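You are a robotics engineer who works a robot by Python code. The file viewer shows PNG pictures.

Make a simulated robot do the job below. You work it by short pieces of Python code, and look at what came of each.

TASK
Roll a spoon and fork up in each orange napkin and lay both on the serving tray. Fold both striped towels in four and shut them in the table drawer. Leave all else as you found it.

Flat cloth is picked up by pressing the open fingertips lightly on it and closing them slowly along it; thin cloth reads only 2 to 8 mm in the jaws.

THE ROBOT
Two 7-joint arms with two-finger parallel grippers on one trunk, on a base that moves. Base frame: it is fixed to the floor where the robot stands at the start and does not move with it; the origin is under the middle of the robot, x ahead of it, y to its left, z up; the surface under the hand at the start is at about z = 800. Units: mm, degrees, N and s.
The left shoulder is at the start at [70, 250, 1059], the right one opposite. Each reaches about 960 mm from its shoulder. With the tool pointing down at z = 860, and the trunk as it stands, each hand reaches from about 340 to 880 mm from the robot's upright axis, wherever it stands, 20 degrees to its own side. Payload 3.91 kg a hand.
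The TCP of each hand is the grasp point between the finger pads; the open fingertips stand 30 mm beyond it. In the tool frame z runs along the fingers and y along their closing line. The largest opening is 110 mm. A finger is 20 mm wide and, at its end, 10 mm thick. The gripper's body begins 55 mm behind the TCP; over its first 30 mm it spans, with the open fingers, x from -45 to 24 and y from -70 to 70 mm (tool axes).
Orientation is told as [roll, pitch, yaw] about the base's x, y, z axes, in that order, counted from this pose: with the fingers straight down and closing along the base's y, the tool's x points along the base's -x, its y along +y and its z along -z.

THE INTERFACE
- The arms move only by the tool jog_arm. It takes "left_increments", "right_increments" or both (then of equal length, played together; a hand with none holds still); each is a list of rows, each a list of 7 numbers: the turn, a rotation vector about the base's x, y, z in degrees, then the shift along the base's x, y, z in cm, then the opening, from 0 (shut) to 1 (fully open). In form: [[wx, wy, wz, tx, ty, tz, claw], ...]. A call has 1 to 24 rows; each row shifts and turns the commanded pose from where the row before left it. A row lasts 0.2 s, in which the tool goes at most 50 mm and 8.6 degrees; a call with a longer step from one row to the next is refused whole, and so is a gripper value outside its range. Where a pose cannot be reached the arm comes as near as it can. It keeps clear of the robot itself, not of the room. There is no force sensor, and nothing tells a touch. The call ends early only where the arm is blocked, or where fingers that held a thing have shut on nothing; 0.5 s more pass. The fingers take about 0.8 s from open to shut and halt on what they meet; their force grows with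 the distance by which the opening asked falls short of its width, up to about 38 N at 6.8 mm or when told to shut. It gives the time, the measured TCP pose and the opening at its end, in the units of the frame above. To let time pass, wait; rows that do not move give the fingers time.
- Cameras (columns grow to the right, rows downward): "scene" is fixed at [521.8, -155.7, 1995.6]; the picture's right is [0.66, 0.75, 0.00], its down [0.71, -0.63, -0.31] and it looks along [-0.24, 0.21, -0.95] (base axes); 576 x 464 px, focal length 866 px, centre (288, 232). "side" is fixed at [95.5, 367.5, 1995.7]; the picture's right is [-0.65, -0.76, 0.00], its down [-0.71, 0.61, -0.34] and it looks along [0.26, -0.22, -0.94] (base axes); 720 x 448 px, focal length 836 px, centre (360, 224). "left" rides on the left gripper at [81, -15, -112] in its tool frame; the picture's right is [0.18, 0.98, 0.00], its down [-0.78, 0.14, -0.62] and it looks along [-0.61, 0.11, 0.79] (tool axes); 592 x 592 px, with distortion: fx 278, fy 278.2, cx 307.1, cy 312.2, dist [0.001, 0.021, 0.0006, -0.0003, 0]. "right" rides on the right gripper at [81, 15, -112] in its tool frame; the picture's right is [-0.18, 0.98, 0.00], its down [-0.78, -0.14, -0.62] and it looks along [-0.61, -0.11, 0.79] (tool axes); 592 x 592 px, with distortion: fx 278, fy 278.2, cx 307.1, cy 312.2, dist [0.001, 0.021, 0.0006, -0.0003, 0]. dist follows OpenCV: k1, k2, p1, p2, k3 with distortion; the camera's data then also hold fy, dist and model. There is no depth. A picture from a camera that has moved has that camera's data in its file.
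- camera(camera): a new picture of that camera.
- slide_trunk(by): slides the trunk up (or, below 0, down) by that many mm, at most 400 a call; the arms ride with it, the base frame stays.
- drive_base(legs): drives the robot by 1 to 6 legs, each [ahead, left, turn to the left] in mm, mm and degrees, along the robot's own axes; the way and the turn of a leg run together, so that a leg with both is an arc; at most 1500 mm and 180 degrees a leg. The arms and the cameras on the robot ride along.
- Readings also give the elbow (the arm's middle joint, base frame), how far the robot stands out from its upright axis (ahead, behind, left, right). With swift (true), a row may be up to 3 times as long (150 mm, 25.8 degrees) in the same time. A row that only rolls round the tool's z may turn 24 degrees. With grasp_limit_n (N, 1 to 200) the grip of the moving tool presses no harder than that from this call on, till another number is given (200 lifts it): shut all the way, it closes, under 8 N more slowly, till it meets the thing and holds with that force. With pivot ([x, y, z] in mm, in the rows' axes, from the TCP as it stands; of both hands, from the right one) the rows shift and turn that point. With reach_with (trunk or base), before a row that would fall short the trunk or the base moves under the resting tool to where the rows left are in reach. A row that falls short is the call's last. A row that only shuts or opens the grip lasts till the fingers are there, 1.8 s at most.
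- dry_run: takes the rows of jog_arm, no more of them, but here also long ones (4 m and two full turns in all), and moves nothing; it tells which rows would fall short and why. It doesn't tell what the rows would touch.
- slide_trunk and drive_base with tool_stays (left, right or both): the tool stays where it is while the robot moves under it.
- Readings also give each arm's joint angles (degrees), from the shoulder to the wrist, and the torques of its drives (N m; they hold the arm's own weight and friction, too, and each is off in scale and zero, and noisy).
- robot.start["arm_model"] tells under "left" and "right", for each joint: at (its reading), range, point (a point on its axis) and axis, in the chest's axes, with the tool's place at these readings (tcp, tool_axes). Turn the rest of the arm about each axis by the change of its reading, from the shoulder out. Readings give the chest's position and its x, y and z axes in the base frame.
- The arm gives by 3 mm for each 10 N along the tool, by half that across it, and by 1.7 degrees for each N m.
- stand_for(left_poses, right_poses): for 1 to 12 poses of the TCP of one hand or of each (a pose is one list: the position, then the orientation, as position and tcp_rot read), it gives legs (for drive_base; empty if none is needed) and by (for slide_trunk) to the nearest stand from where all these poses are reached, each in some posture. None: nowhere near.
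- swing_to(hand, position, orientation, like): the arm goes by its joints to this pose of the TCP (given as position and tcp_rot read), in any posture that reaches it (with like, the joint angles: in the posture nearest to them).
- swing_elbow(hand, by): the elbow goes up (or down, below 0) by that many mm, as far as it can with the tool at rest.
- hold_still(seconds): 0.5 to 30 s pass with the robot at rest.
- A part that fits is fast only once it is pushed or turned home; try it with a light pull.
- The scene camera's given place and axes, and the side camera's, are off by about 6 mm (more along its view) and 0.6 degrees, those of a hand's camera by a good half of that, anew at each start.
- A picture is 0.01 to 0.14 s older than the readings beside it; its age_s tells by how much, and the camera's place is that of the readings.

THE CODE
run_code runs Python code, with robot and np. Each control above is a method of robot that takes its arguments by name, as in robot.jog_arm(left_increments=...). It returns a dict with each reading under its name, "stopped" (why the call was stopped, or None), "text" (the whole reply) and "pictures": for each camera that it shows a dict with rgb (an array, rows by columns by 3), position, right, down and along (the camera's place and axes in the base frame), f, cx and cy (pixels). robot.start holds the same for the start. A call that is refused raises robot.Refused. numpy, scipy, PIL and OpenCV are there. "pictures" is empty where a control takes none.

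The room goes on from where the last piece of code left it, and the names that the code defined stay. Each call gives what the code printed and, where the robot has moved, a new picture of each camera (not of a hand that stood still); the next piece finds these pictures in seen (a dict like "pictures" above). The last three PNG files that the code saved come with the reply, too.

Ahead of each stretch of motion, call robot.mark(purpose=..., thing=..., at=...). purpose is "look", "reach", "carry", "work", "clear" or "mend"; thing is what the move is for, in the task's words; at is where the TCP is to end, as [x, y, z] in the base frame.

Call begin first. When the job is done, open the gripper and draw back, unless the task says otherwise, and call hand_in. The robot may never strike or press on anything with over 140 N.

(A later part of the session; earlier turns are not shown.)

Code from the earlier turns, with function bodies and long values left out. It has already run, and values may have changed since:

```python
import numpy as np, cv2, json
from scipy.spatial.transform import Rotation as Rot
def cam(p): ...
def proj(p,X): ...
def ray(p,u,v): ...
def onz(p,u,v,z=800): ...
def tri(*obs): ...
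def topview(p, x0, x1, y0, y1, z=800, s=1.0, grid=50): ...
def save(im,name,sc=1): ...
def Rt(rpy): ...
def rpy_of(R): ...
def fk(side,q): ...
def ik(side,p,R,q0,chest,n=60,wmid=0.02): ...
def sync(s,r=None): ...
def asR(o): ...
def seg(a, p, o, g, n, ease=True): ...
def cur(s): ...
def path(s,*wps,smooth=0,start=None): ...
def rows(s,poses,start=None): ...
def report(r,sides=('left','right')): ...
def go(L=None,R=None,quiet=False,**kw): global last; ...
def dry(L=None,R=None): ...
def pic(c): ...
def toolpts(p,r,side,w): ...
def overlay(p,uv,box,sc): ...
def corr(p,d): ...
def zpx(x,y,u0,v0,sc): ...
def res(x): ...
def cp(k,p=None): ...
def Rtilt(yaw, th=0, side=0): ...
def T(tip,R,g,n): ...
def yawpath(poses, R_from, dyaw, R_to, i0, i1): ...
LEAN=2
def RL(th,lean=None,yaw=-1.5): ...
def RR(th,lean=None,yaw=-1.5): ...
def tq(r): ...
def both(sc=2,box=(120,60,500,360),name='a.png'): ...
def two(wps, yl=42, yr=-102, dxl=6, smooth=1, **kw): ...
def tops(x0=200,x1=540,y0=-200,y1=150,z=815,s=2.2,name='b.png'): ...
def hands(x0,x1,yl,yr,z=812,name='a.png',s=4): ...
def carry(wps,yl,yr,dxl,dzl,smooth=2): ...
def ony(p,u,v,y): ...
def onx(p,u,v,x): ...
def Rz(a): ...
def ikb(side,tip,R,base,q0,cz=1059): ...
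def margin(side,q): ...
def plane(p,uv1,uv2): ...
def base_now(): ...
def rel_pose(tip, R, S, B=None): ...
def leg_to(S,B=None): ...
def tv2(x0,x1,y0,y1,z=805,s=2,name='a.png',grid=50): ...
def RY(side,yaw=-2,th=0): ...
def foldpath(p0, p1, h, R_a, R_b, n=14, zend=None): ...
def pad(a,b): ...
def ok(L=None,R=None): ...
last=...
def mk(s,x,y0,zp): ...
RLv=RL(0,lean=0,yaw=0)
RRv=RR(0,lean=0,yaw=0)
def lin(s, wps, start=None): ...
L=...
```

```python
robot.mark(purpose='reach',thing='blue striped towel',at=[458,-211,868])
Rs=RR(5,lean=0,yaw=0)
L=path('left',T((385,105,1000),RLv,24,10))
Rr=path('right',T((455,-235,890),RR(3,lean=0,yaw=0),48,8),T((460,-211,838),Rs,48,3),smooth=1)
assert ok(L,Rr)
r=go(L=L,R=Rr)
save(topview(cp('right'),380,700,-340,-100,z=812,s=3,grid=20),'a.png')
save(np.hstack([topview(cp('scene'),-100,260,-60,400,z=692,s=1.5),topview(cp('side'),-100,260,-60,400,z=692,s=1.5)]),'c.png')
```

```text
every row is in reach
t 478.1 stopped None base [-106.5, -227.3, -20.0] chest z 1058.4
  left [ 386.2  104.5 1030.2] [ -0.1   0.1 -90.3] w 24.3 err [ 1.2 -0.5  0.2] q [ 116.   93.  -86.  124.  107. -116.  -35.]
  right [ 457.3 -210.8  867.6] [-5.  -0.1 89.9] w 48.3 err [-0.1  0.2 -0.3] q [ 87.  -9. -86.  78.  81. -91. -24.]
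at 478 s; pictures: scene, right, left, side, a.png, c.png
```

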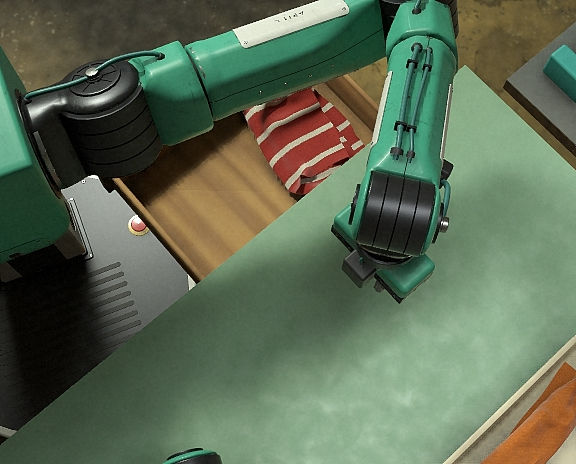

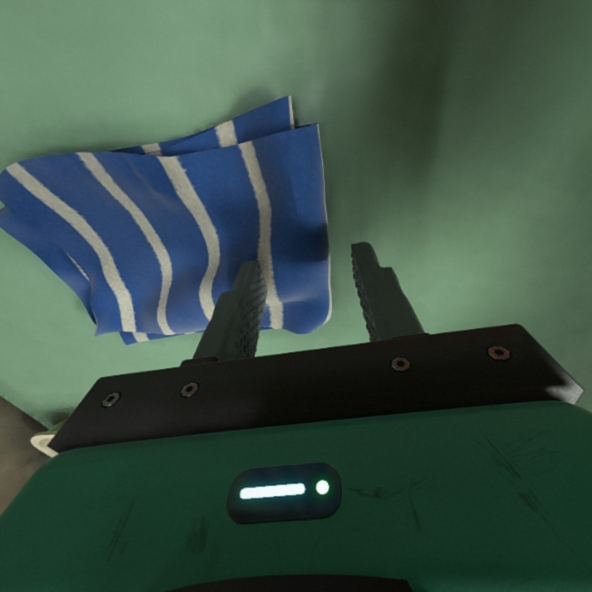

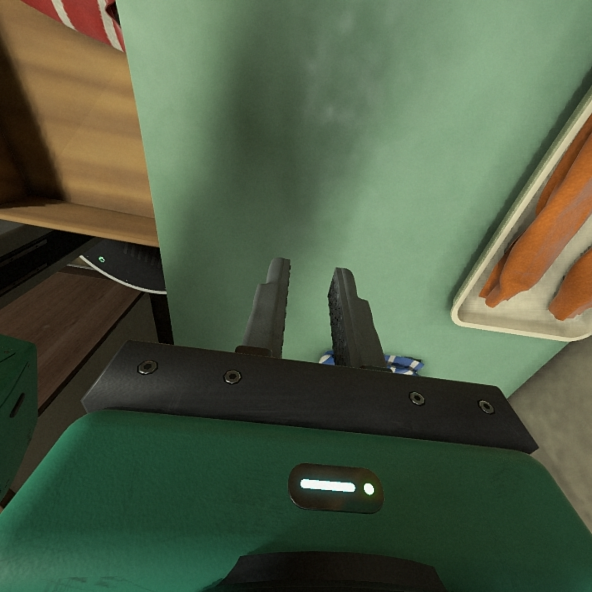

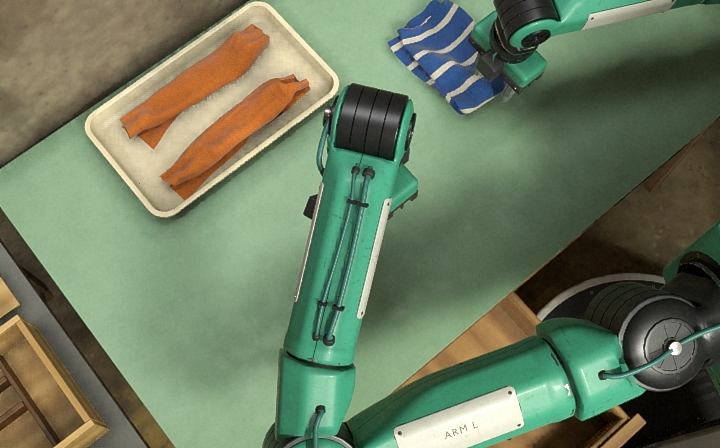

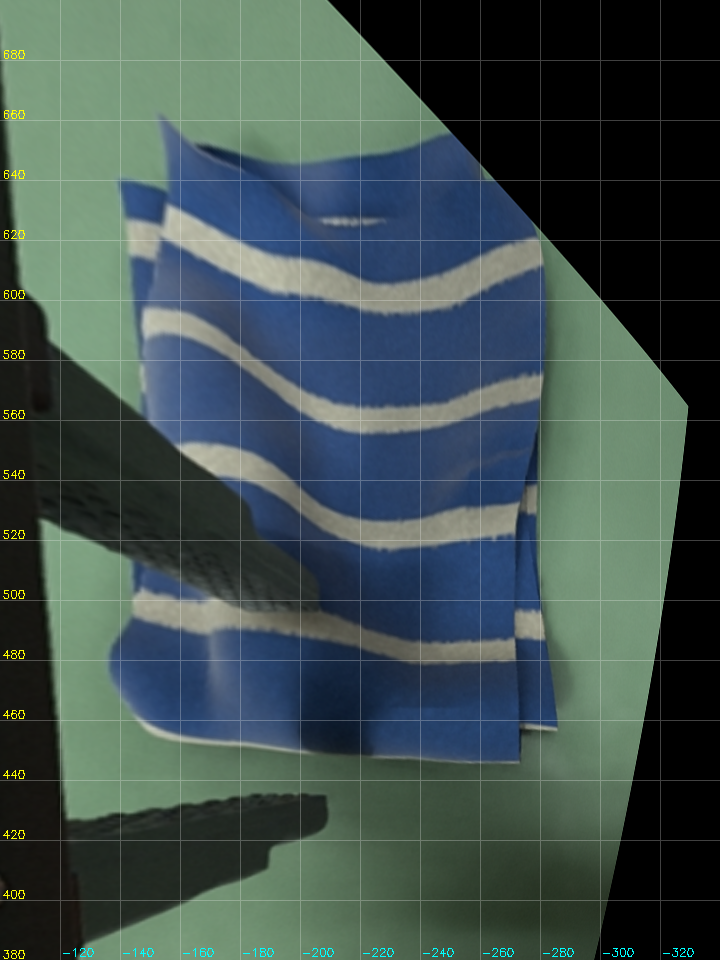

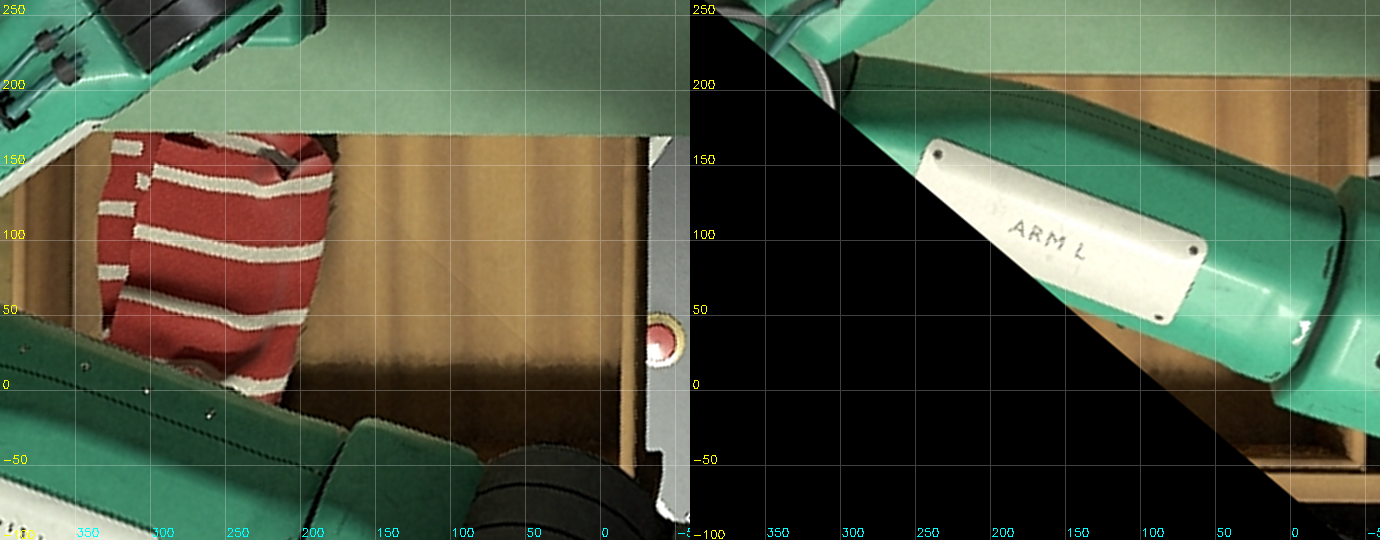

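```python
robot.mark(purpose='reach',thing='blue striped towel',at=[480,-211,830])
Rs=RR(6,lean=0,yaw=0);Rs2=RR(13,lean=0,yaw=0)
Rr=path('right',T((466,-211,815),Rs,48,2),T((466,-211,801.8),Rs,48,2),T((485.5,-211,800.8),Rs2,0,11),T((485.5,-211,800.8),Rs2,0,1))
assert ok(None,Rr)
r=go(R=Rr)
save(cp('right')['rgb'][80:380,60:420],'a.png',3)
save(cp('side')['rgb'][0:200,370:600],'c.png',5)
```

```text
every row is in reach
t 481.4 stopped None base [-106.5, -227.4, -20.0] chest z 1059.8
  right [ 475.2 -210.3  835.1] [-12.   -0.3  90.7] w 10.8 err [-3.6  0.7  5.1] q [ 85.  -8. -90.  78.  74. -84. -24.]
at 481 s; pictures: scene, right, side, a.png, c.png
```

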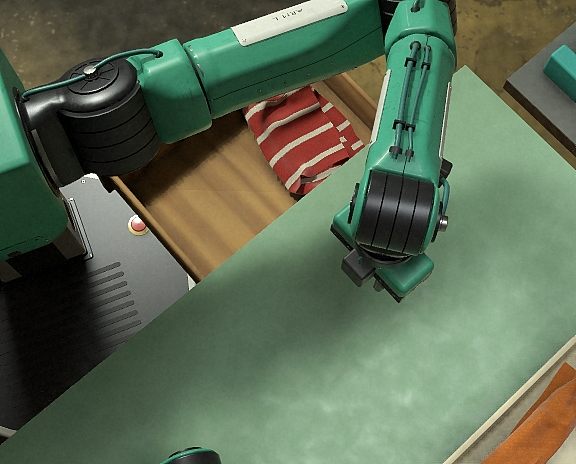

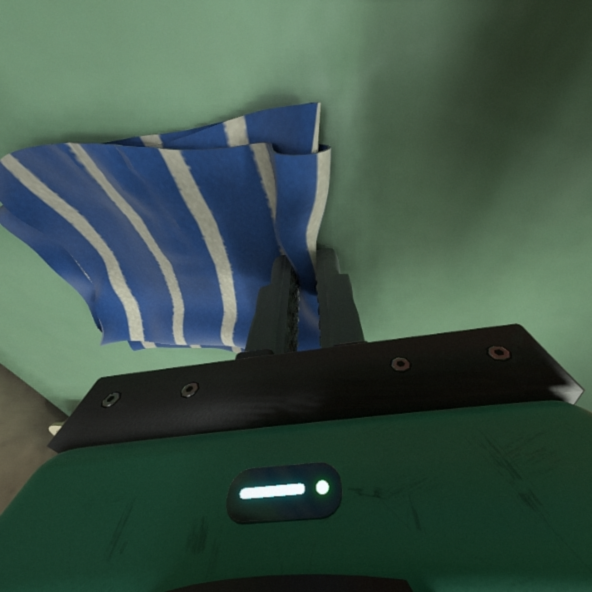

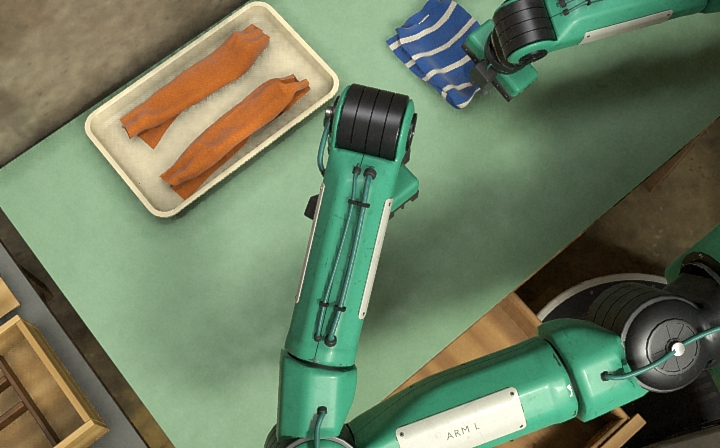

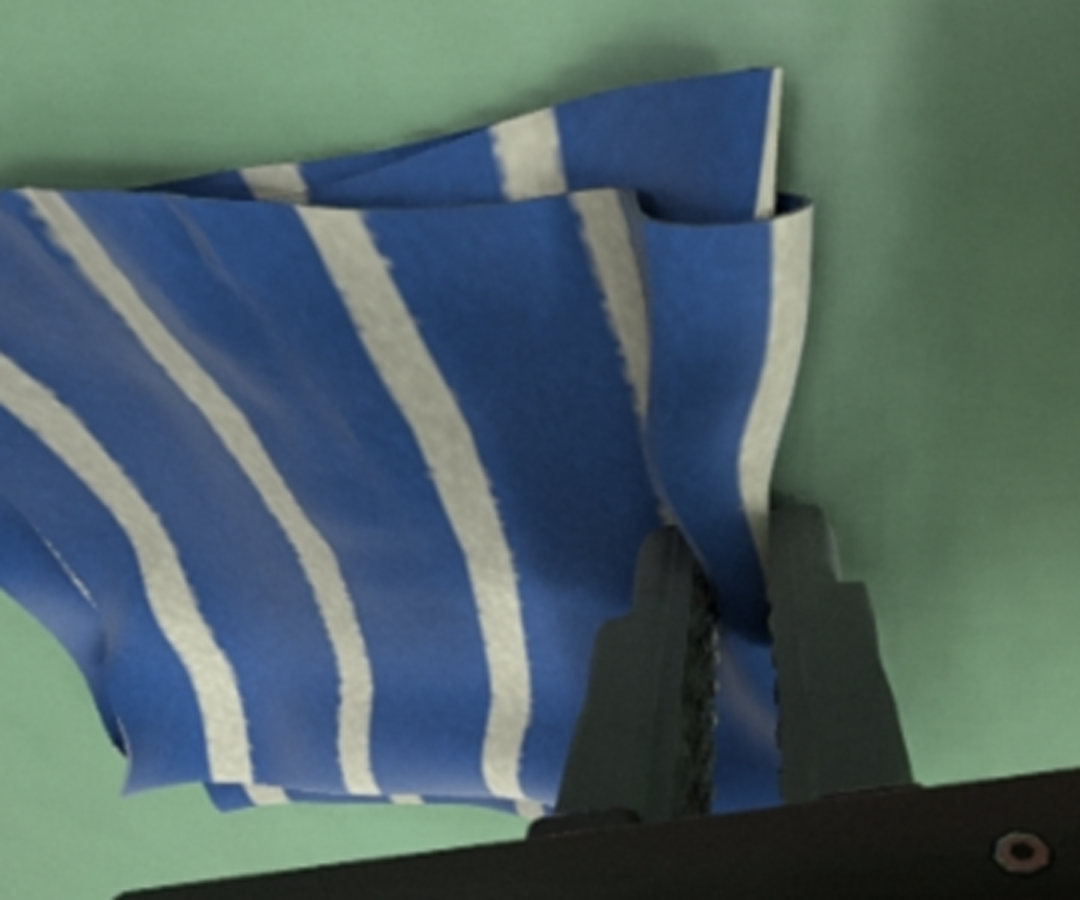

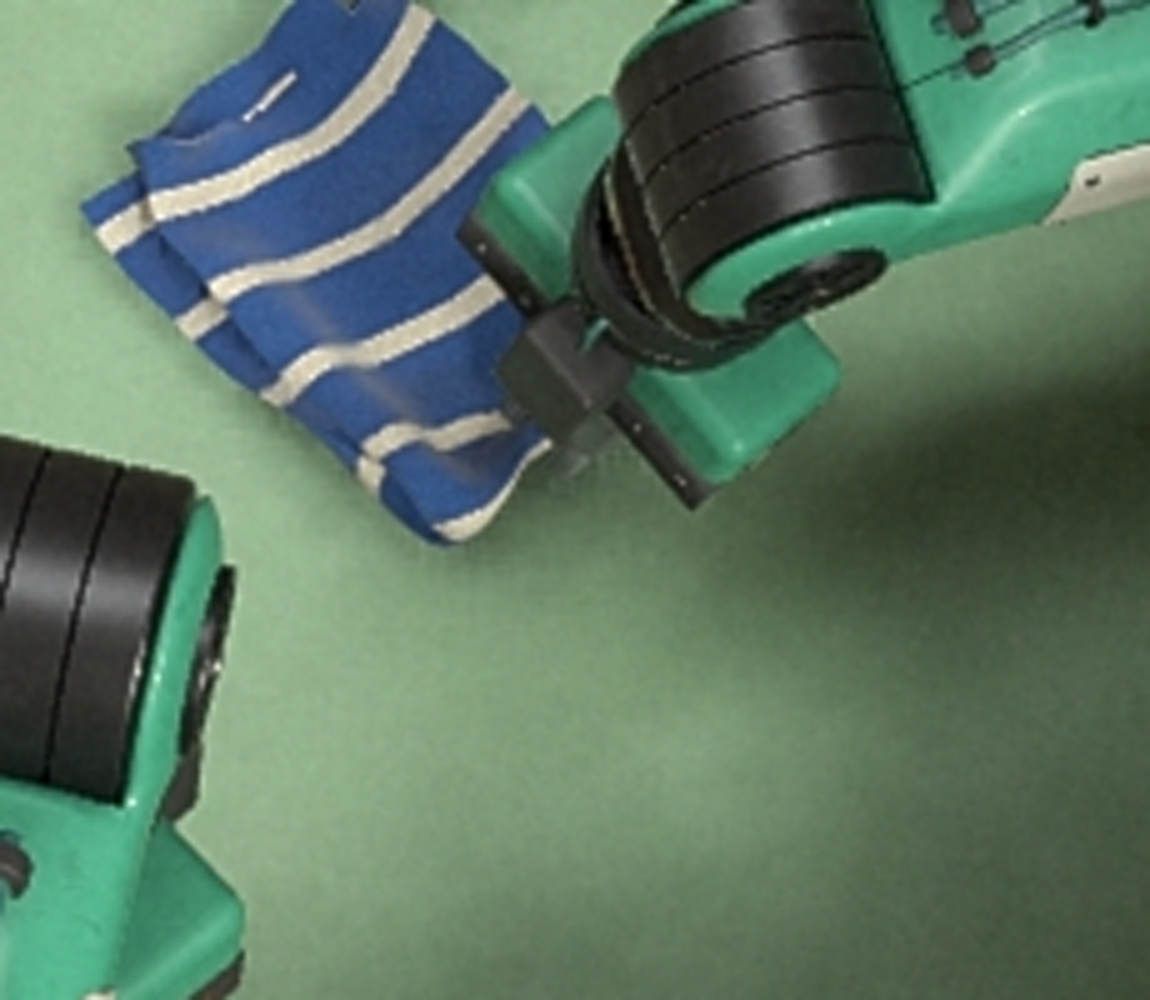

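```python
robot.mark(purpose='carry',thing='blue striped towel',at=[540,-211,930])
Rr=path('right',T((484,-211,806),RR(12,lean=0,yaw=0),0,2),T((490,-211,825),RR(11,lean=0,yaw=0),0,2),T((530,-211,895),RR(6,lean=0,yaw=0),0,4))
assert ok(None,Rr)
r=go(R=Rr)
save(cp('right')['rgb'][80:380,60:420],'a.png',3)
save(cp('side')['rgb'][0:200,370:600],'c.png',5)
```

```text
every row is in reach
t 483.5 stopped None base [-106.6, -227.4, -20.0] chest z 1059.9
  right [ 526.8 -210.8  924.9] [-5.7 -0.1 89.9] w 10.5 err [-0.1  0.2  0.1] q [ 91. -15. -82.  59.  83. -94. -36.]
at 484 s; pictures: scene, right, side, a.png, c.png
```

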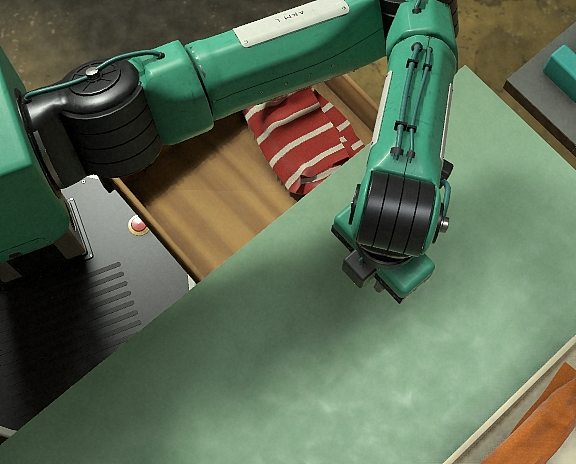

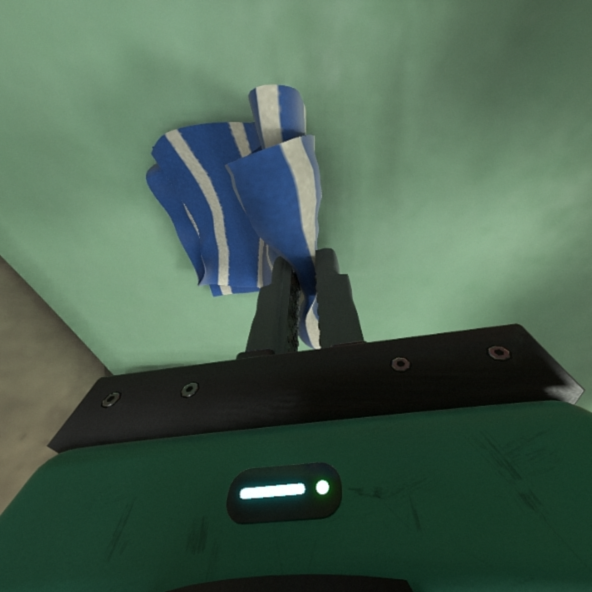

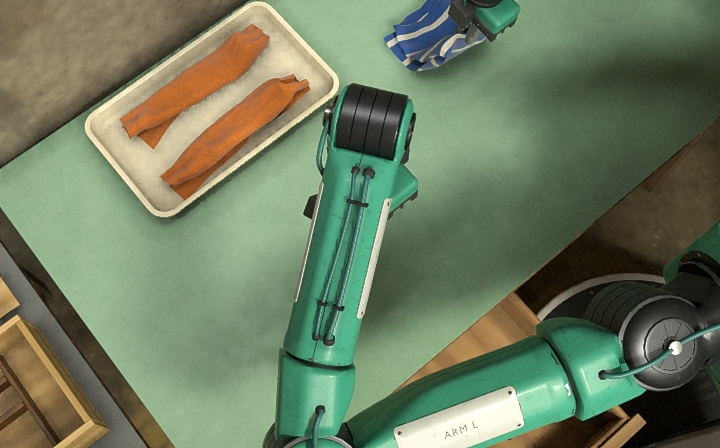

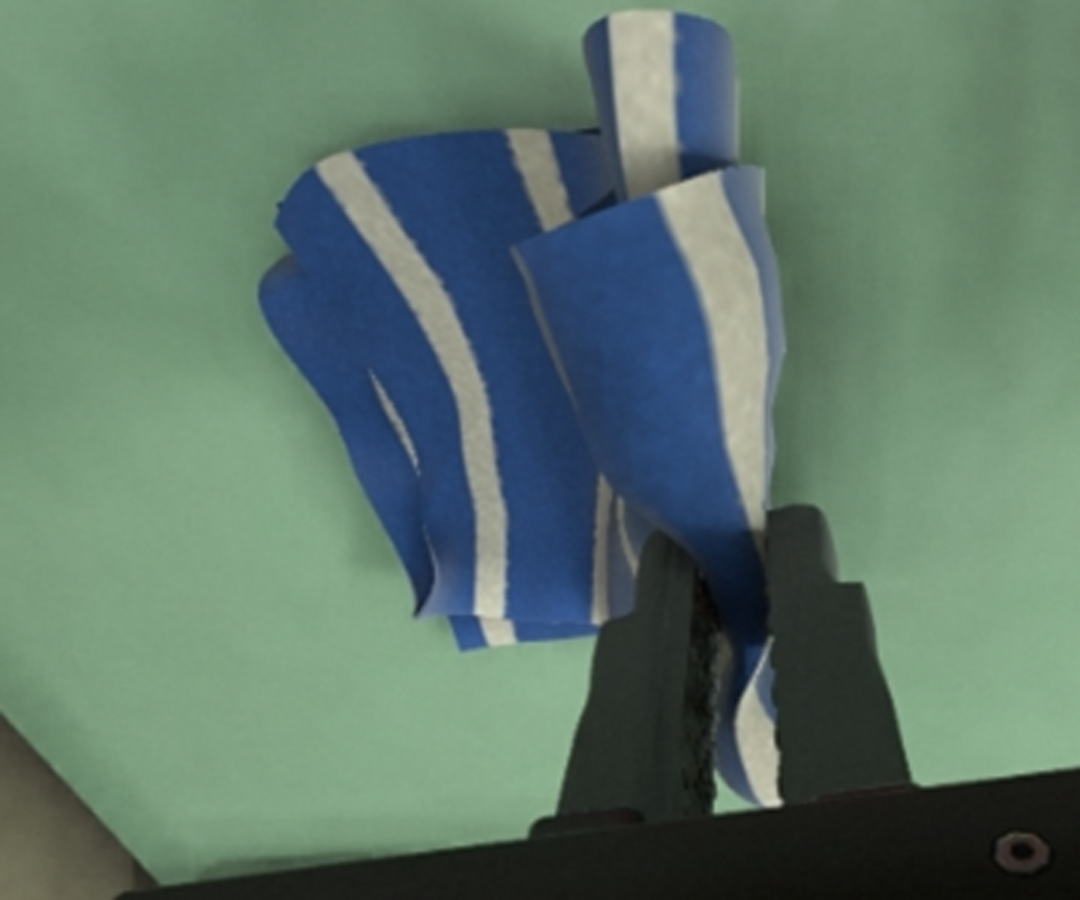

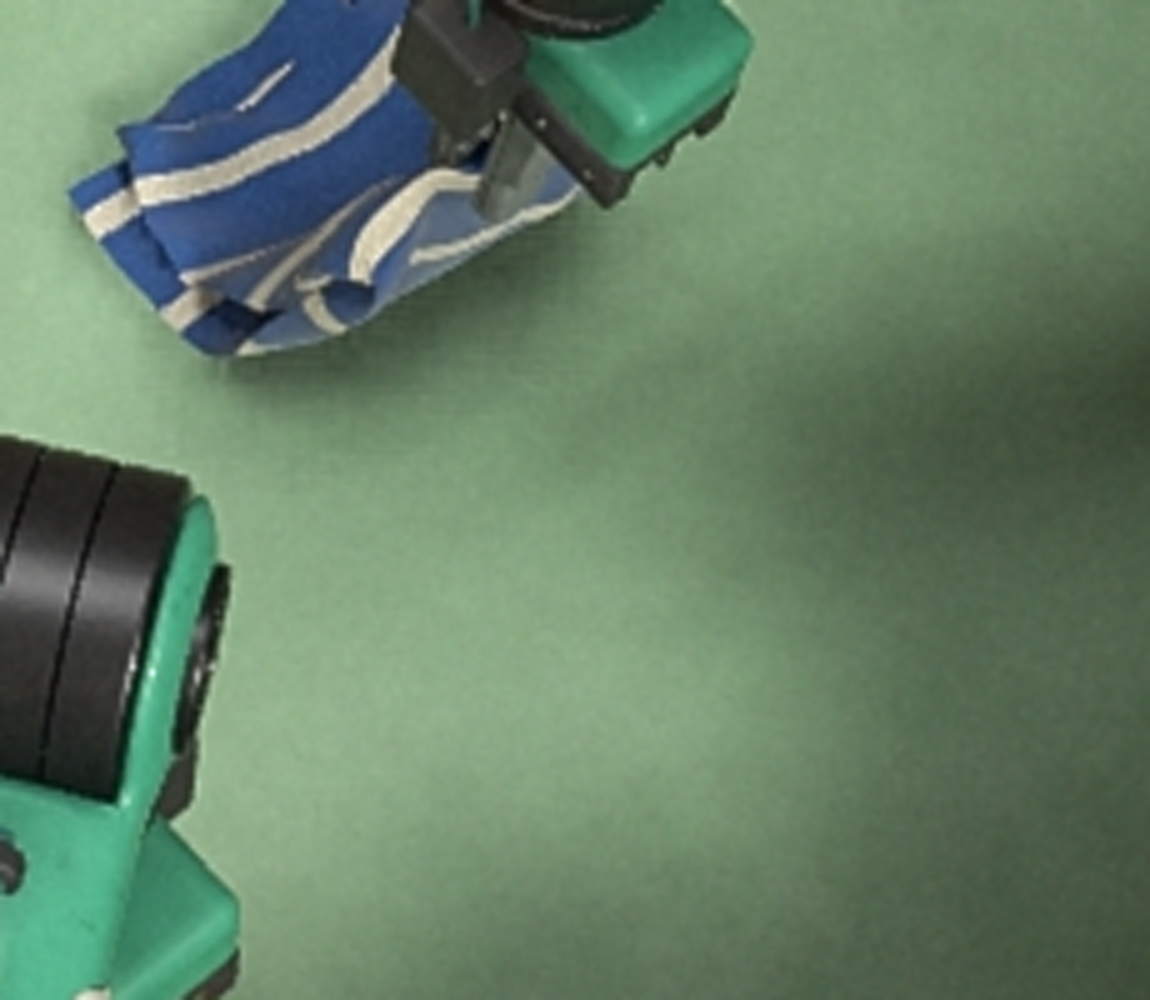

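```python
B=base_now();S3=(B[0],B[1],52)
tp,Rr3=rel_pose([168,78,1028],RRv,S3)
print(tp,Rot.from_matrix(Rr3@RRv.T).as_rotvec(degrees=True))
Rr=lin('right',[T((555,-211,935),RR(3,lean=0,yaw=0),0,1),T((575,-211,975),RRv,0,1),T((572,-215,1008),Rz(-2)@RRv,0,1),T((550,-228,1028),Rz(-8)@RRv,0,1),T(tp,Rr3,0,10)])
print(ok(None,Rr))
for w in [((168,78,1028),0),((125,78,990),0),((180,78,876),0),((34,78,712),0)]:
    print(ikb('right',np.array(w[0],float),RRv,S3,np.array(last['right_joint angles'])))
```

```text
[ 268.70872673 -394.18632929 1028.        ] [  0.   0. -72.]
right hand would fall short: row 2 (row 2: joint 2 at its end (1 is at the shoulder); short by 24.0 mm and 2.0 degrees; another posture of the arm reaches the last pose; with reach_with the robot looks for a place from which the rows are in reach)
False
(array([116.38433664,  24.29275467, -87.31494796, 115.16876696, 117.74508323, -91.87097033,  53.89005349]), np.float64(6.360449007313099e-13), np.float64(7.819159660501472e-14))
(array([113.00991709,  18.92472621, -87.54667178, 118.02679607, 114.08112674, -88.51061852,  61.23700975]), np.float64(1.2981085392379959e-13), np.float64(9.693708614014813e-15))
(array([ 99.96885933,  25.66041757, -94.20303138, 122.15864095,  97.90938736, -85.44056346,  57.83359952]), np.float64(2.644326580413064e-13), np.float64(4.007754339364983e-14))
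(array([  78.74619451,    4.62731556, -102.30534882,  117.27333695,   74.11838244,  -83.67228085,   76.72490647]), np.float64(2.873967505387993e-13), np.float64(6.501789881508242e-14))
at 484 s; pictures: scene, side
```

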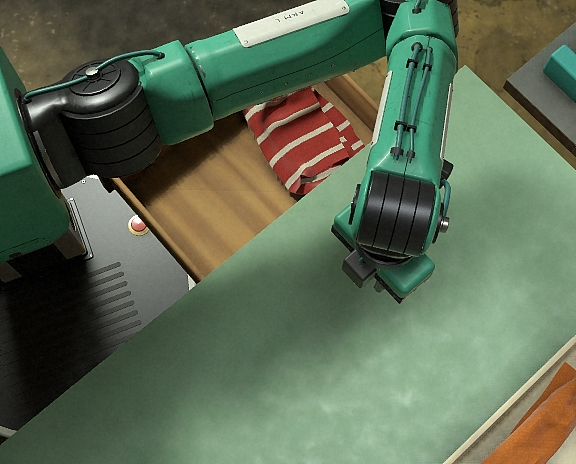

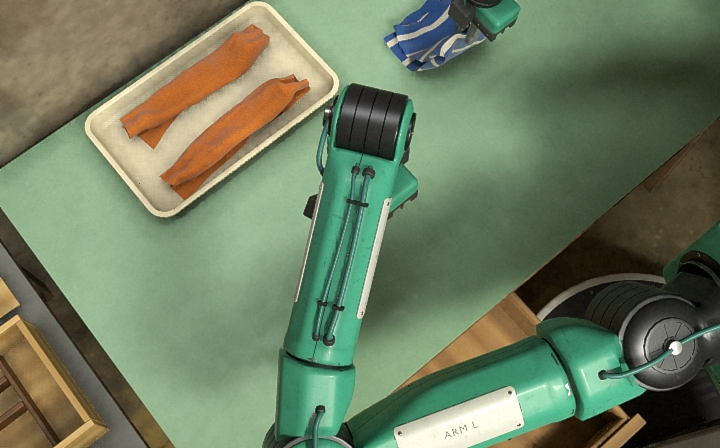

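```python
Rr=lin('right',[T((533,-213,928),RR(5,lean=0,yaw=0),0,1),T((530,-218,965),RR(3,lean=0,yaw=0),0,1),T((520,-226,1000),Rz(-2)@RR(1,lean=0,yaw=0),0,1),T((500,-240,1024),Rz(-7)@RRv,0,1),T(tp+[12,8,0],Rz(4)@Rr3,0,9),T(tp,Rr3,0,1)])
assert ok(None,Rr)
robot.mark(purpose='carry',thing='blue striped towel',at=[float(tp[0]),float(tp[1]),1058])
r=go(R=Rr)
```

```text
every row is in reach
t 487.8 stopped None base [-106.5, -227.4, -20.0] chest z 1058.2
  right [ 268.  -393.9 1058.1] [ 0.  -0.3 18. ] w 9.9 err [-0.7  0.3  0.1] q [110.  25. -80. 116. 114. -98.  57.]
at 488 s; pictures: scene, right, side
```

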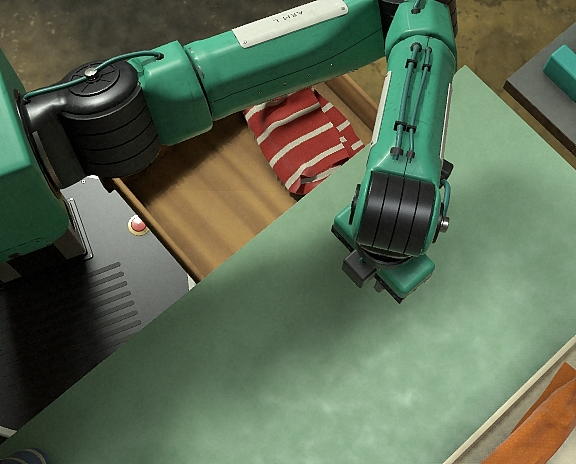

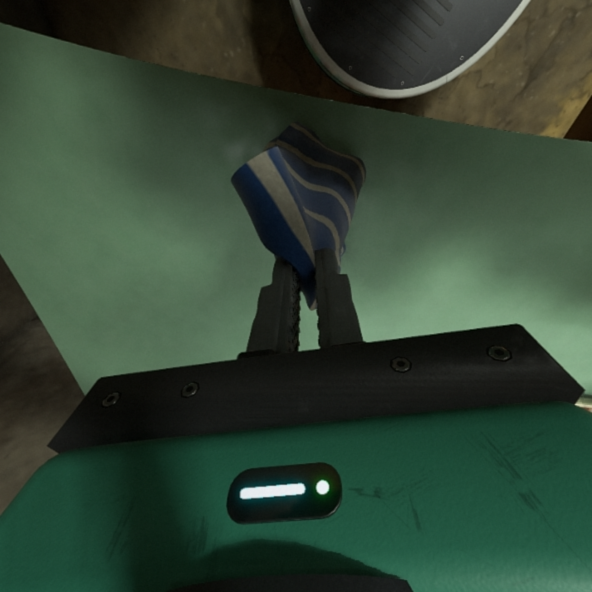

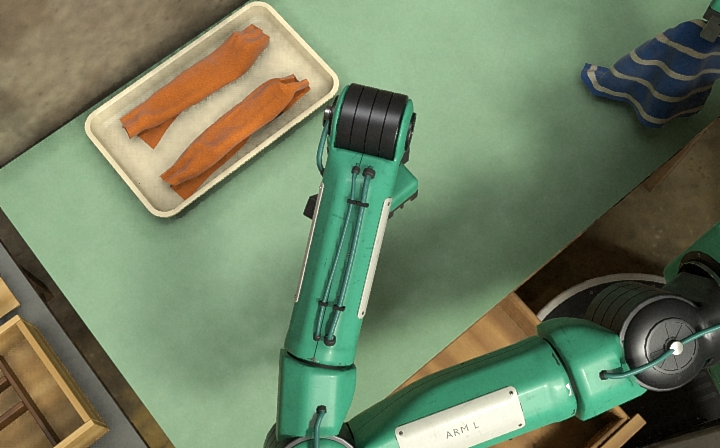

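```python
robot.mark(purpose='carry',thing='blue striped towel',at=[168,78,1058])
r=robot.drive_base(legs=[[0,0,52-base_now()[2]]]);last=r;sync('left');sync('right');report(r)
p=cp('side');q=cp('scene')
```

```text
t 491.5 stopped None base [-108.9, -225.1, 50.9] chest z 1058.1
  left [-255.7  350.2 1030.4] [ -0.1   0.1 -19.6] w 24.3 err [0. 0. 0.] q [ 116.   93.  -86.  124.  107. -115.  -36.]
  right [ 175.4   73.8 1057.2] [ 0.  -0.3 88.7] w 10.5 err [0. 0. 0.] q [110.  25. -80. 116. 114. -98.  57.]
at 492 s; pictures: scene, right, left, side
```

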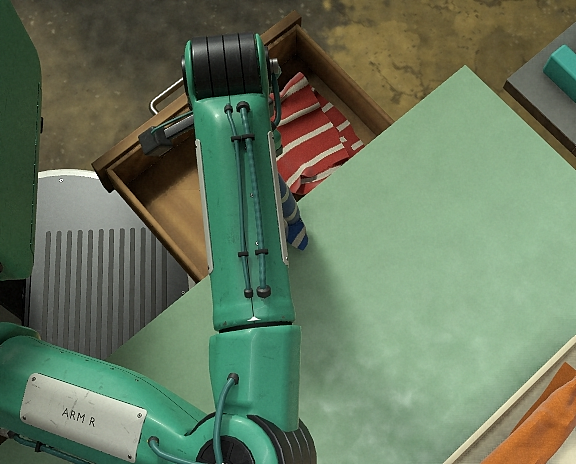

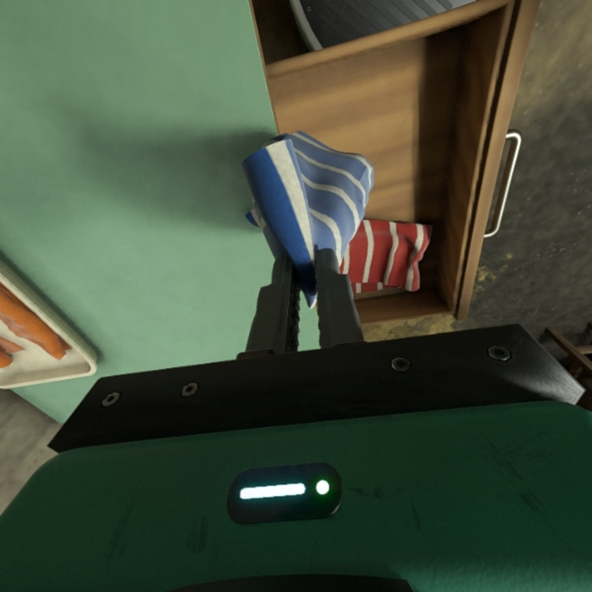

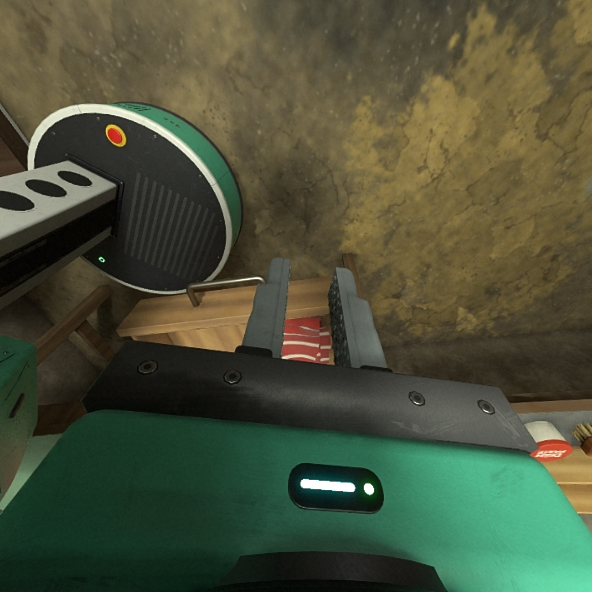

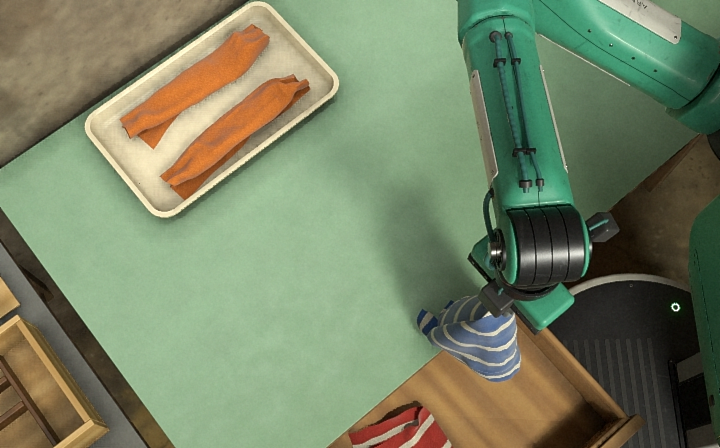

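```python
p=cp('side');q=cp('scene');h=cp('right')
save(np.hstack([cv2.resize(p['rgb'][270:400,400:560],None,fx=5,fy=5,interpolation=cv2.INTER_CUBIC),cv2.resize(h['rgb'][110:240,230:390],None,fx=5,fy=5,interpolation=cv2.INTER_CUBIC)]),'a.png')
save(q['rgb'][160:270,250:340],'b.png',7)
```

```text
at 492 s; pictures: a.png, b.png
```

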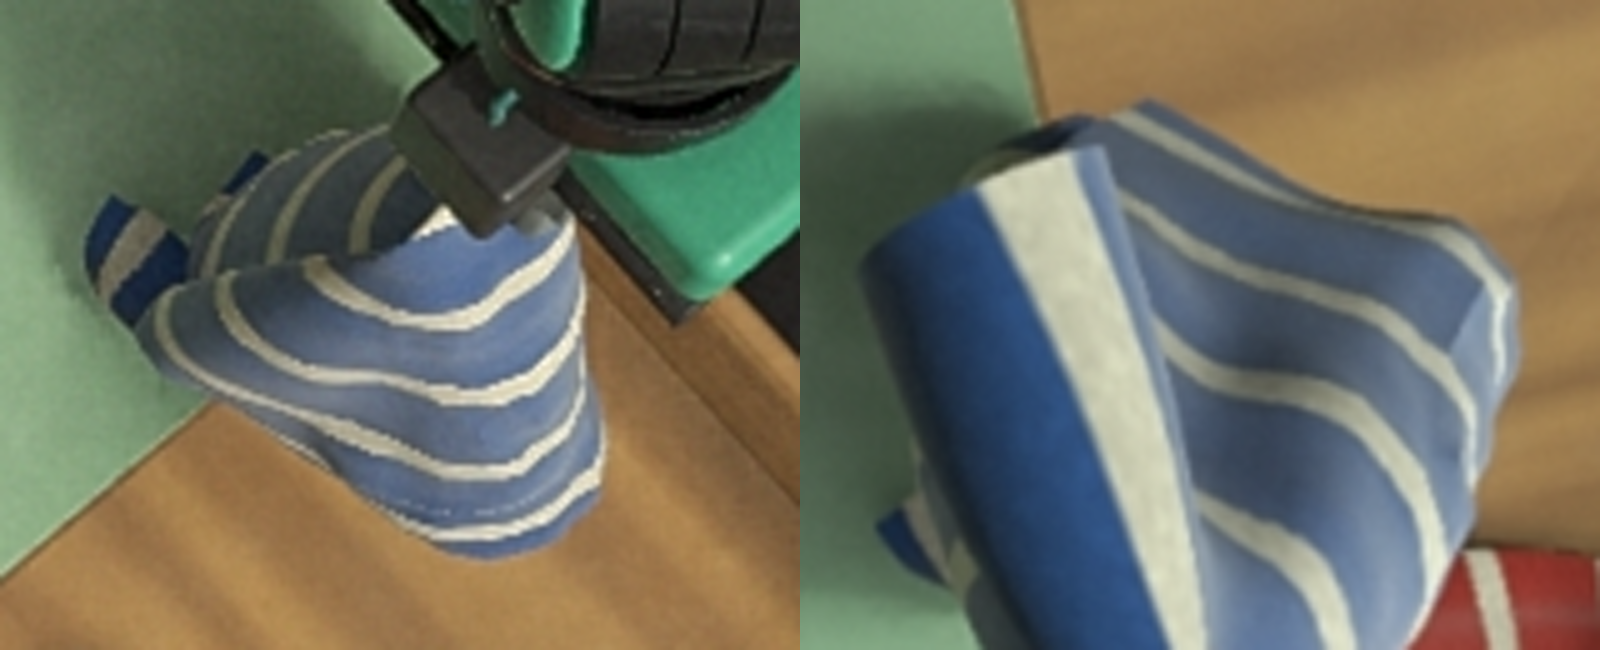

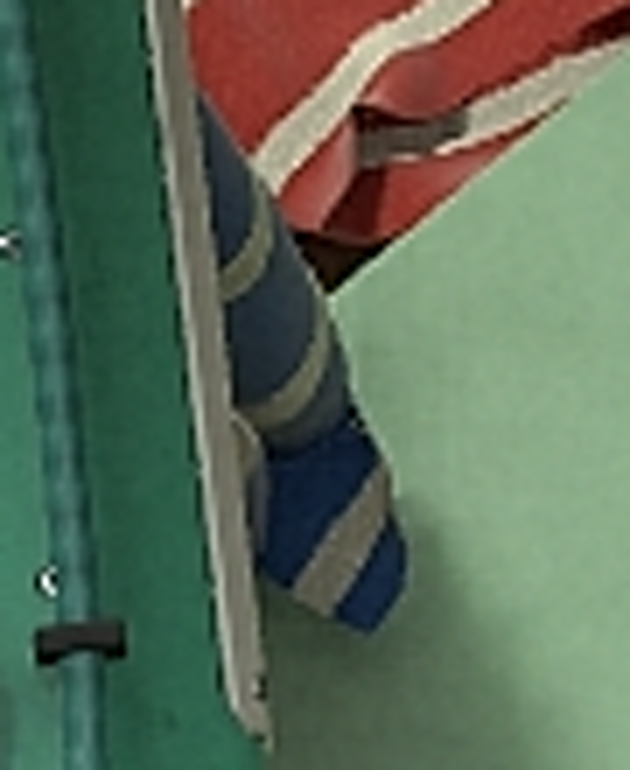

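```python
print(tri((p,400+110/5,270+193/5),(q,250+370/7,160+635/7)))
print(tri((p,400+85/5,270+255/5),(q,250+408/7,160+560/7)))
for z in (850,870): print(z,onz(p,400+540/5,270+545/5,z),onz(h,230+(1520-800)/5,110+330/5,z),onz(h,230+(1140-800)/5,110+100/5,z),onz(p,400+160/5,270+370/5,z))
```

```text
(array([263.87709034, 103.94531654, 803.17088005]), [0.6, 0.6])
(array([255.66330384, 121.31924761, 798.96307601]), [0.1, 0.1])
850 [107.7896119   90.43412531 850.        ] [103.98696724  81.5286484  850.        ] [172.85387289  26.78327637 850.        ] [211.03053093 137.63056601 850.        ]
870 [107.55936175  95.29052025 870.        ] [107.62202863  76.22213411 870.        ] [172.10937339  24.95827019 870.        ] [209.00233031 141.66503042 870.        ]
at 492 s; pictures: none, as the robot has not moved
```

```python
yy=78
wp=[T((205,76,1052),RRv,0,1),T((325,yy,1058),RRv,0,3),T((345,yy,1035),RRv,0,1),T((335,yy,1000),RR(2,lean=0,yaw=0),0,1),T((290,yy,950),RR(6,lean=0,yaw=0),0,2),T((230,yy,895),RR(12,lean=0,yaw=0),0,3),T((165,yy,852),RR(16,lean=0,yaw=0),0,3)]
Rr=lin('right',wp)
Rr2=lin('right',[T((90,yy,810),RR(14,lean=0,yaw=0),0,3),T((32,yy,765),RR(10,lean=0,yaw=0),0,3),T((22,yy,725),RR(4,lean=0,yaw=0),0,2),T((24,yy,703),RRv,0,2)],start=Rr[-1])
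print(dry(R=Rr+Rr2)['text'][:600])
```

```text
every row is in reach
every row is in reach
at 492 s; pictures: scene, side
```

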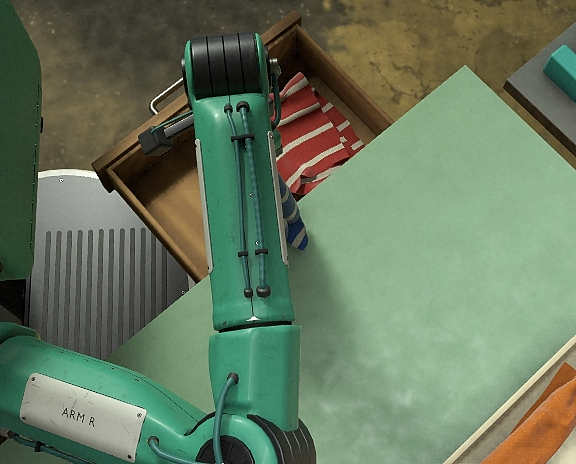

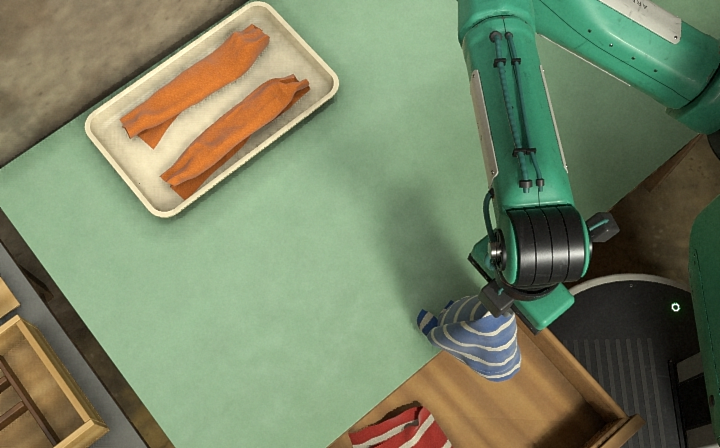

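```python
robot.mark(purpose='carry',thing='blue striped towel',at=[24,78,733])
wp=[T((205,76,1052),RRv,0,1),T((330,yy,1060),RRv,0,3),T((358,yy,1045),RRv,0,1),T((345,yy,1015),RR(2,lean=0,yaw=0),0,1),T((295,yy,962),RR(6,lean=0,yaw=0),0,2),T((230,yy,900),RR(12,lean=0,yaw=0),0,3),T((165,yy,852),RR(16,lean=0,yaw=0),0,3)]
Rr=lin('right',wp)
assert ok(None,Rr)
r=go(R=Rr)
save(np.hstack([topview(cp('right'),60,420,-60,220,z=810,s=2.2),topview(cp('side'),60,420,-60,220,z=810,s=2.2)]),'a.png')
```

```text
every row is in reach
t 496.2 stopped None base [-108.9, -225.1, 50.9] chest z 1059.0
  right [156.7  79.5 881.2] [-15.9   0.3  89.9] w 10.5 err [-0.   1.5  0.4] q [ 104.   14. -101.  122.   92.  -91.   68.]
at 496 s; pictures: scene, right, side, a.png
```

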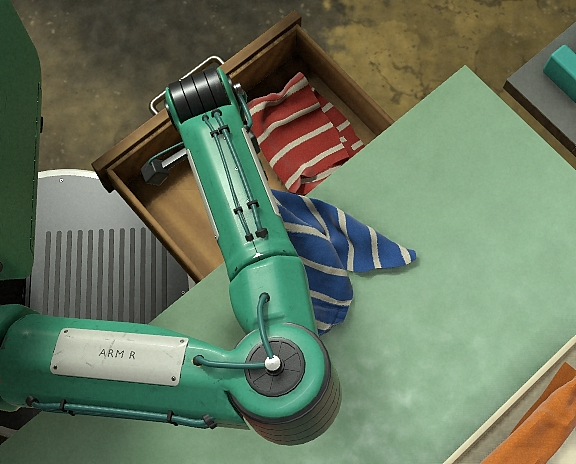

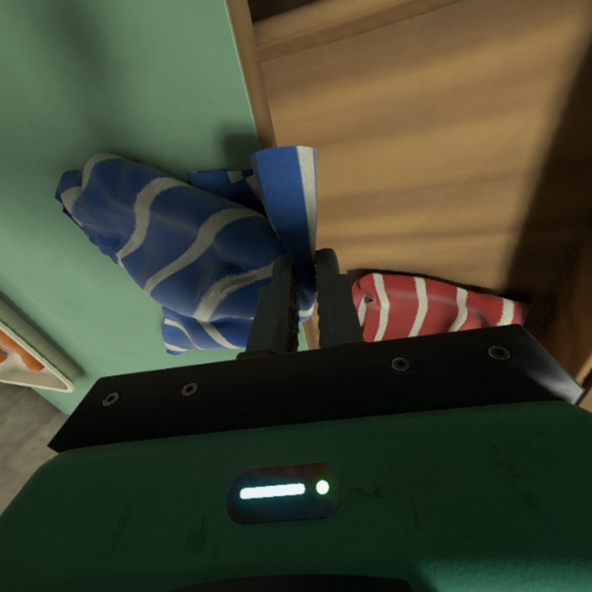

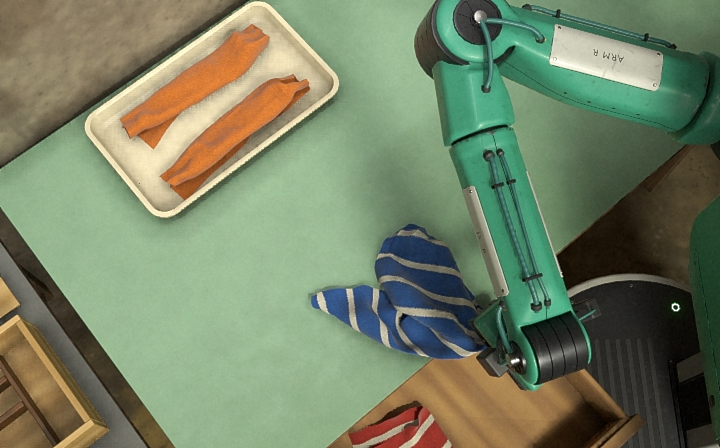

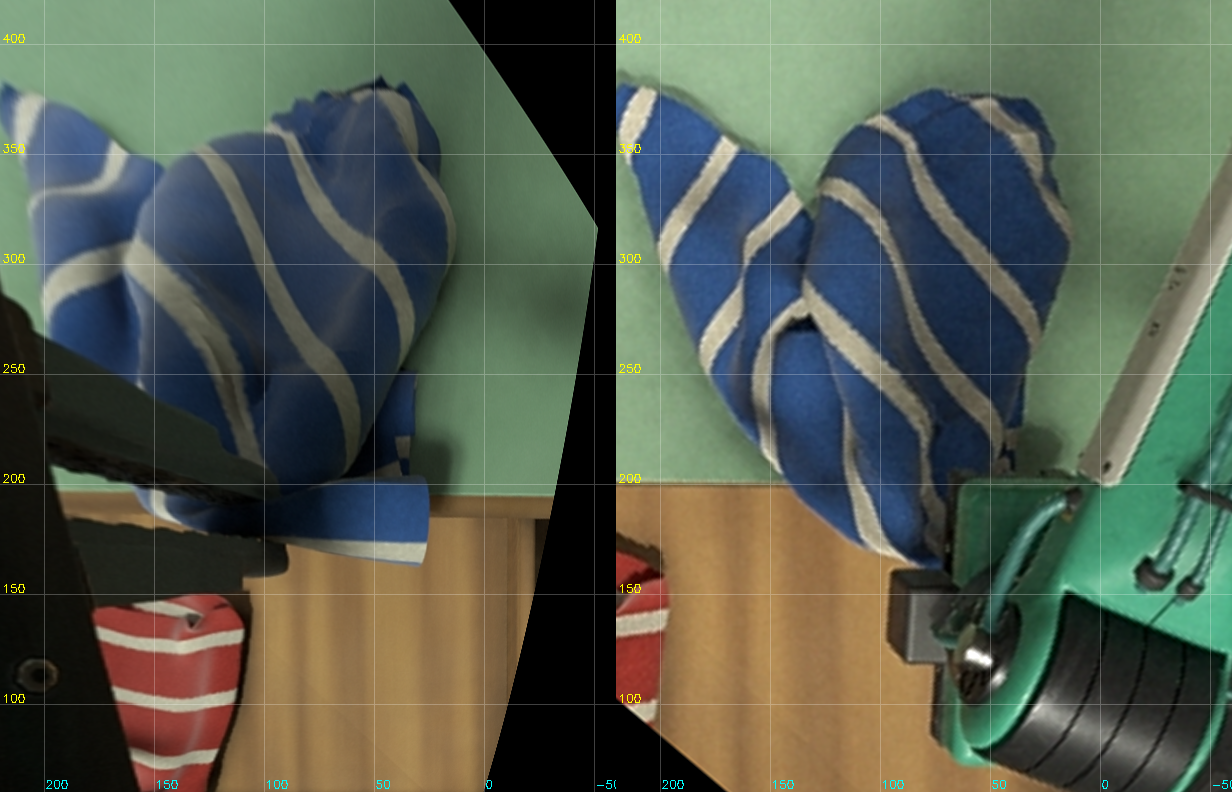

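```python
p=cp('side');q=cp('scene');h=cp('right')
save(p['rgb'][210:380,300:510],'a.png',6)
save(q['rgb'][175:345,250:430],'b.png',6)
save(h['rgb'][130:370,40:340],'c.png',4)
print(LEAN)
```

```text
2
at 496 s; pictures: a.png, b.png, c.png
```

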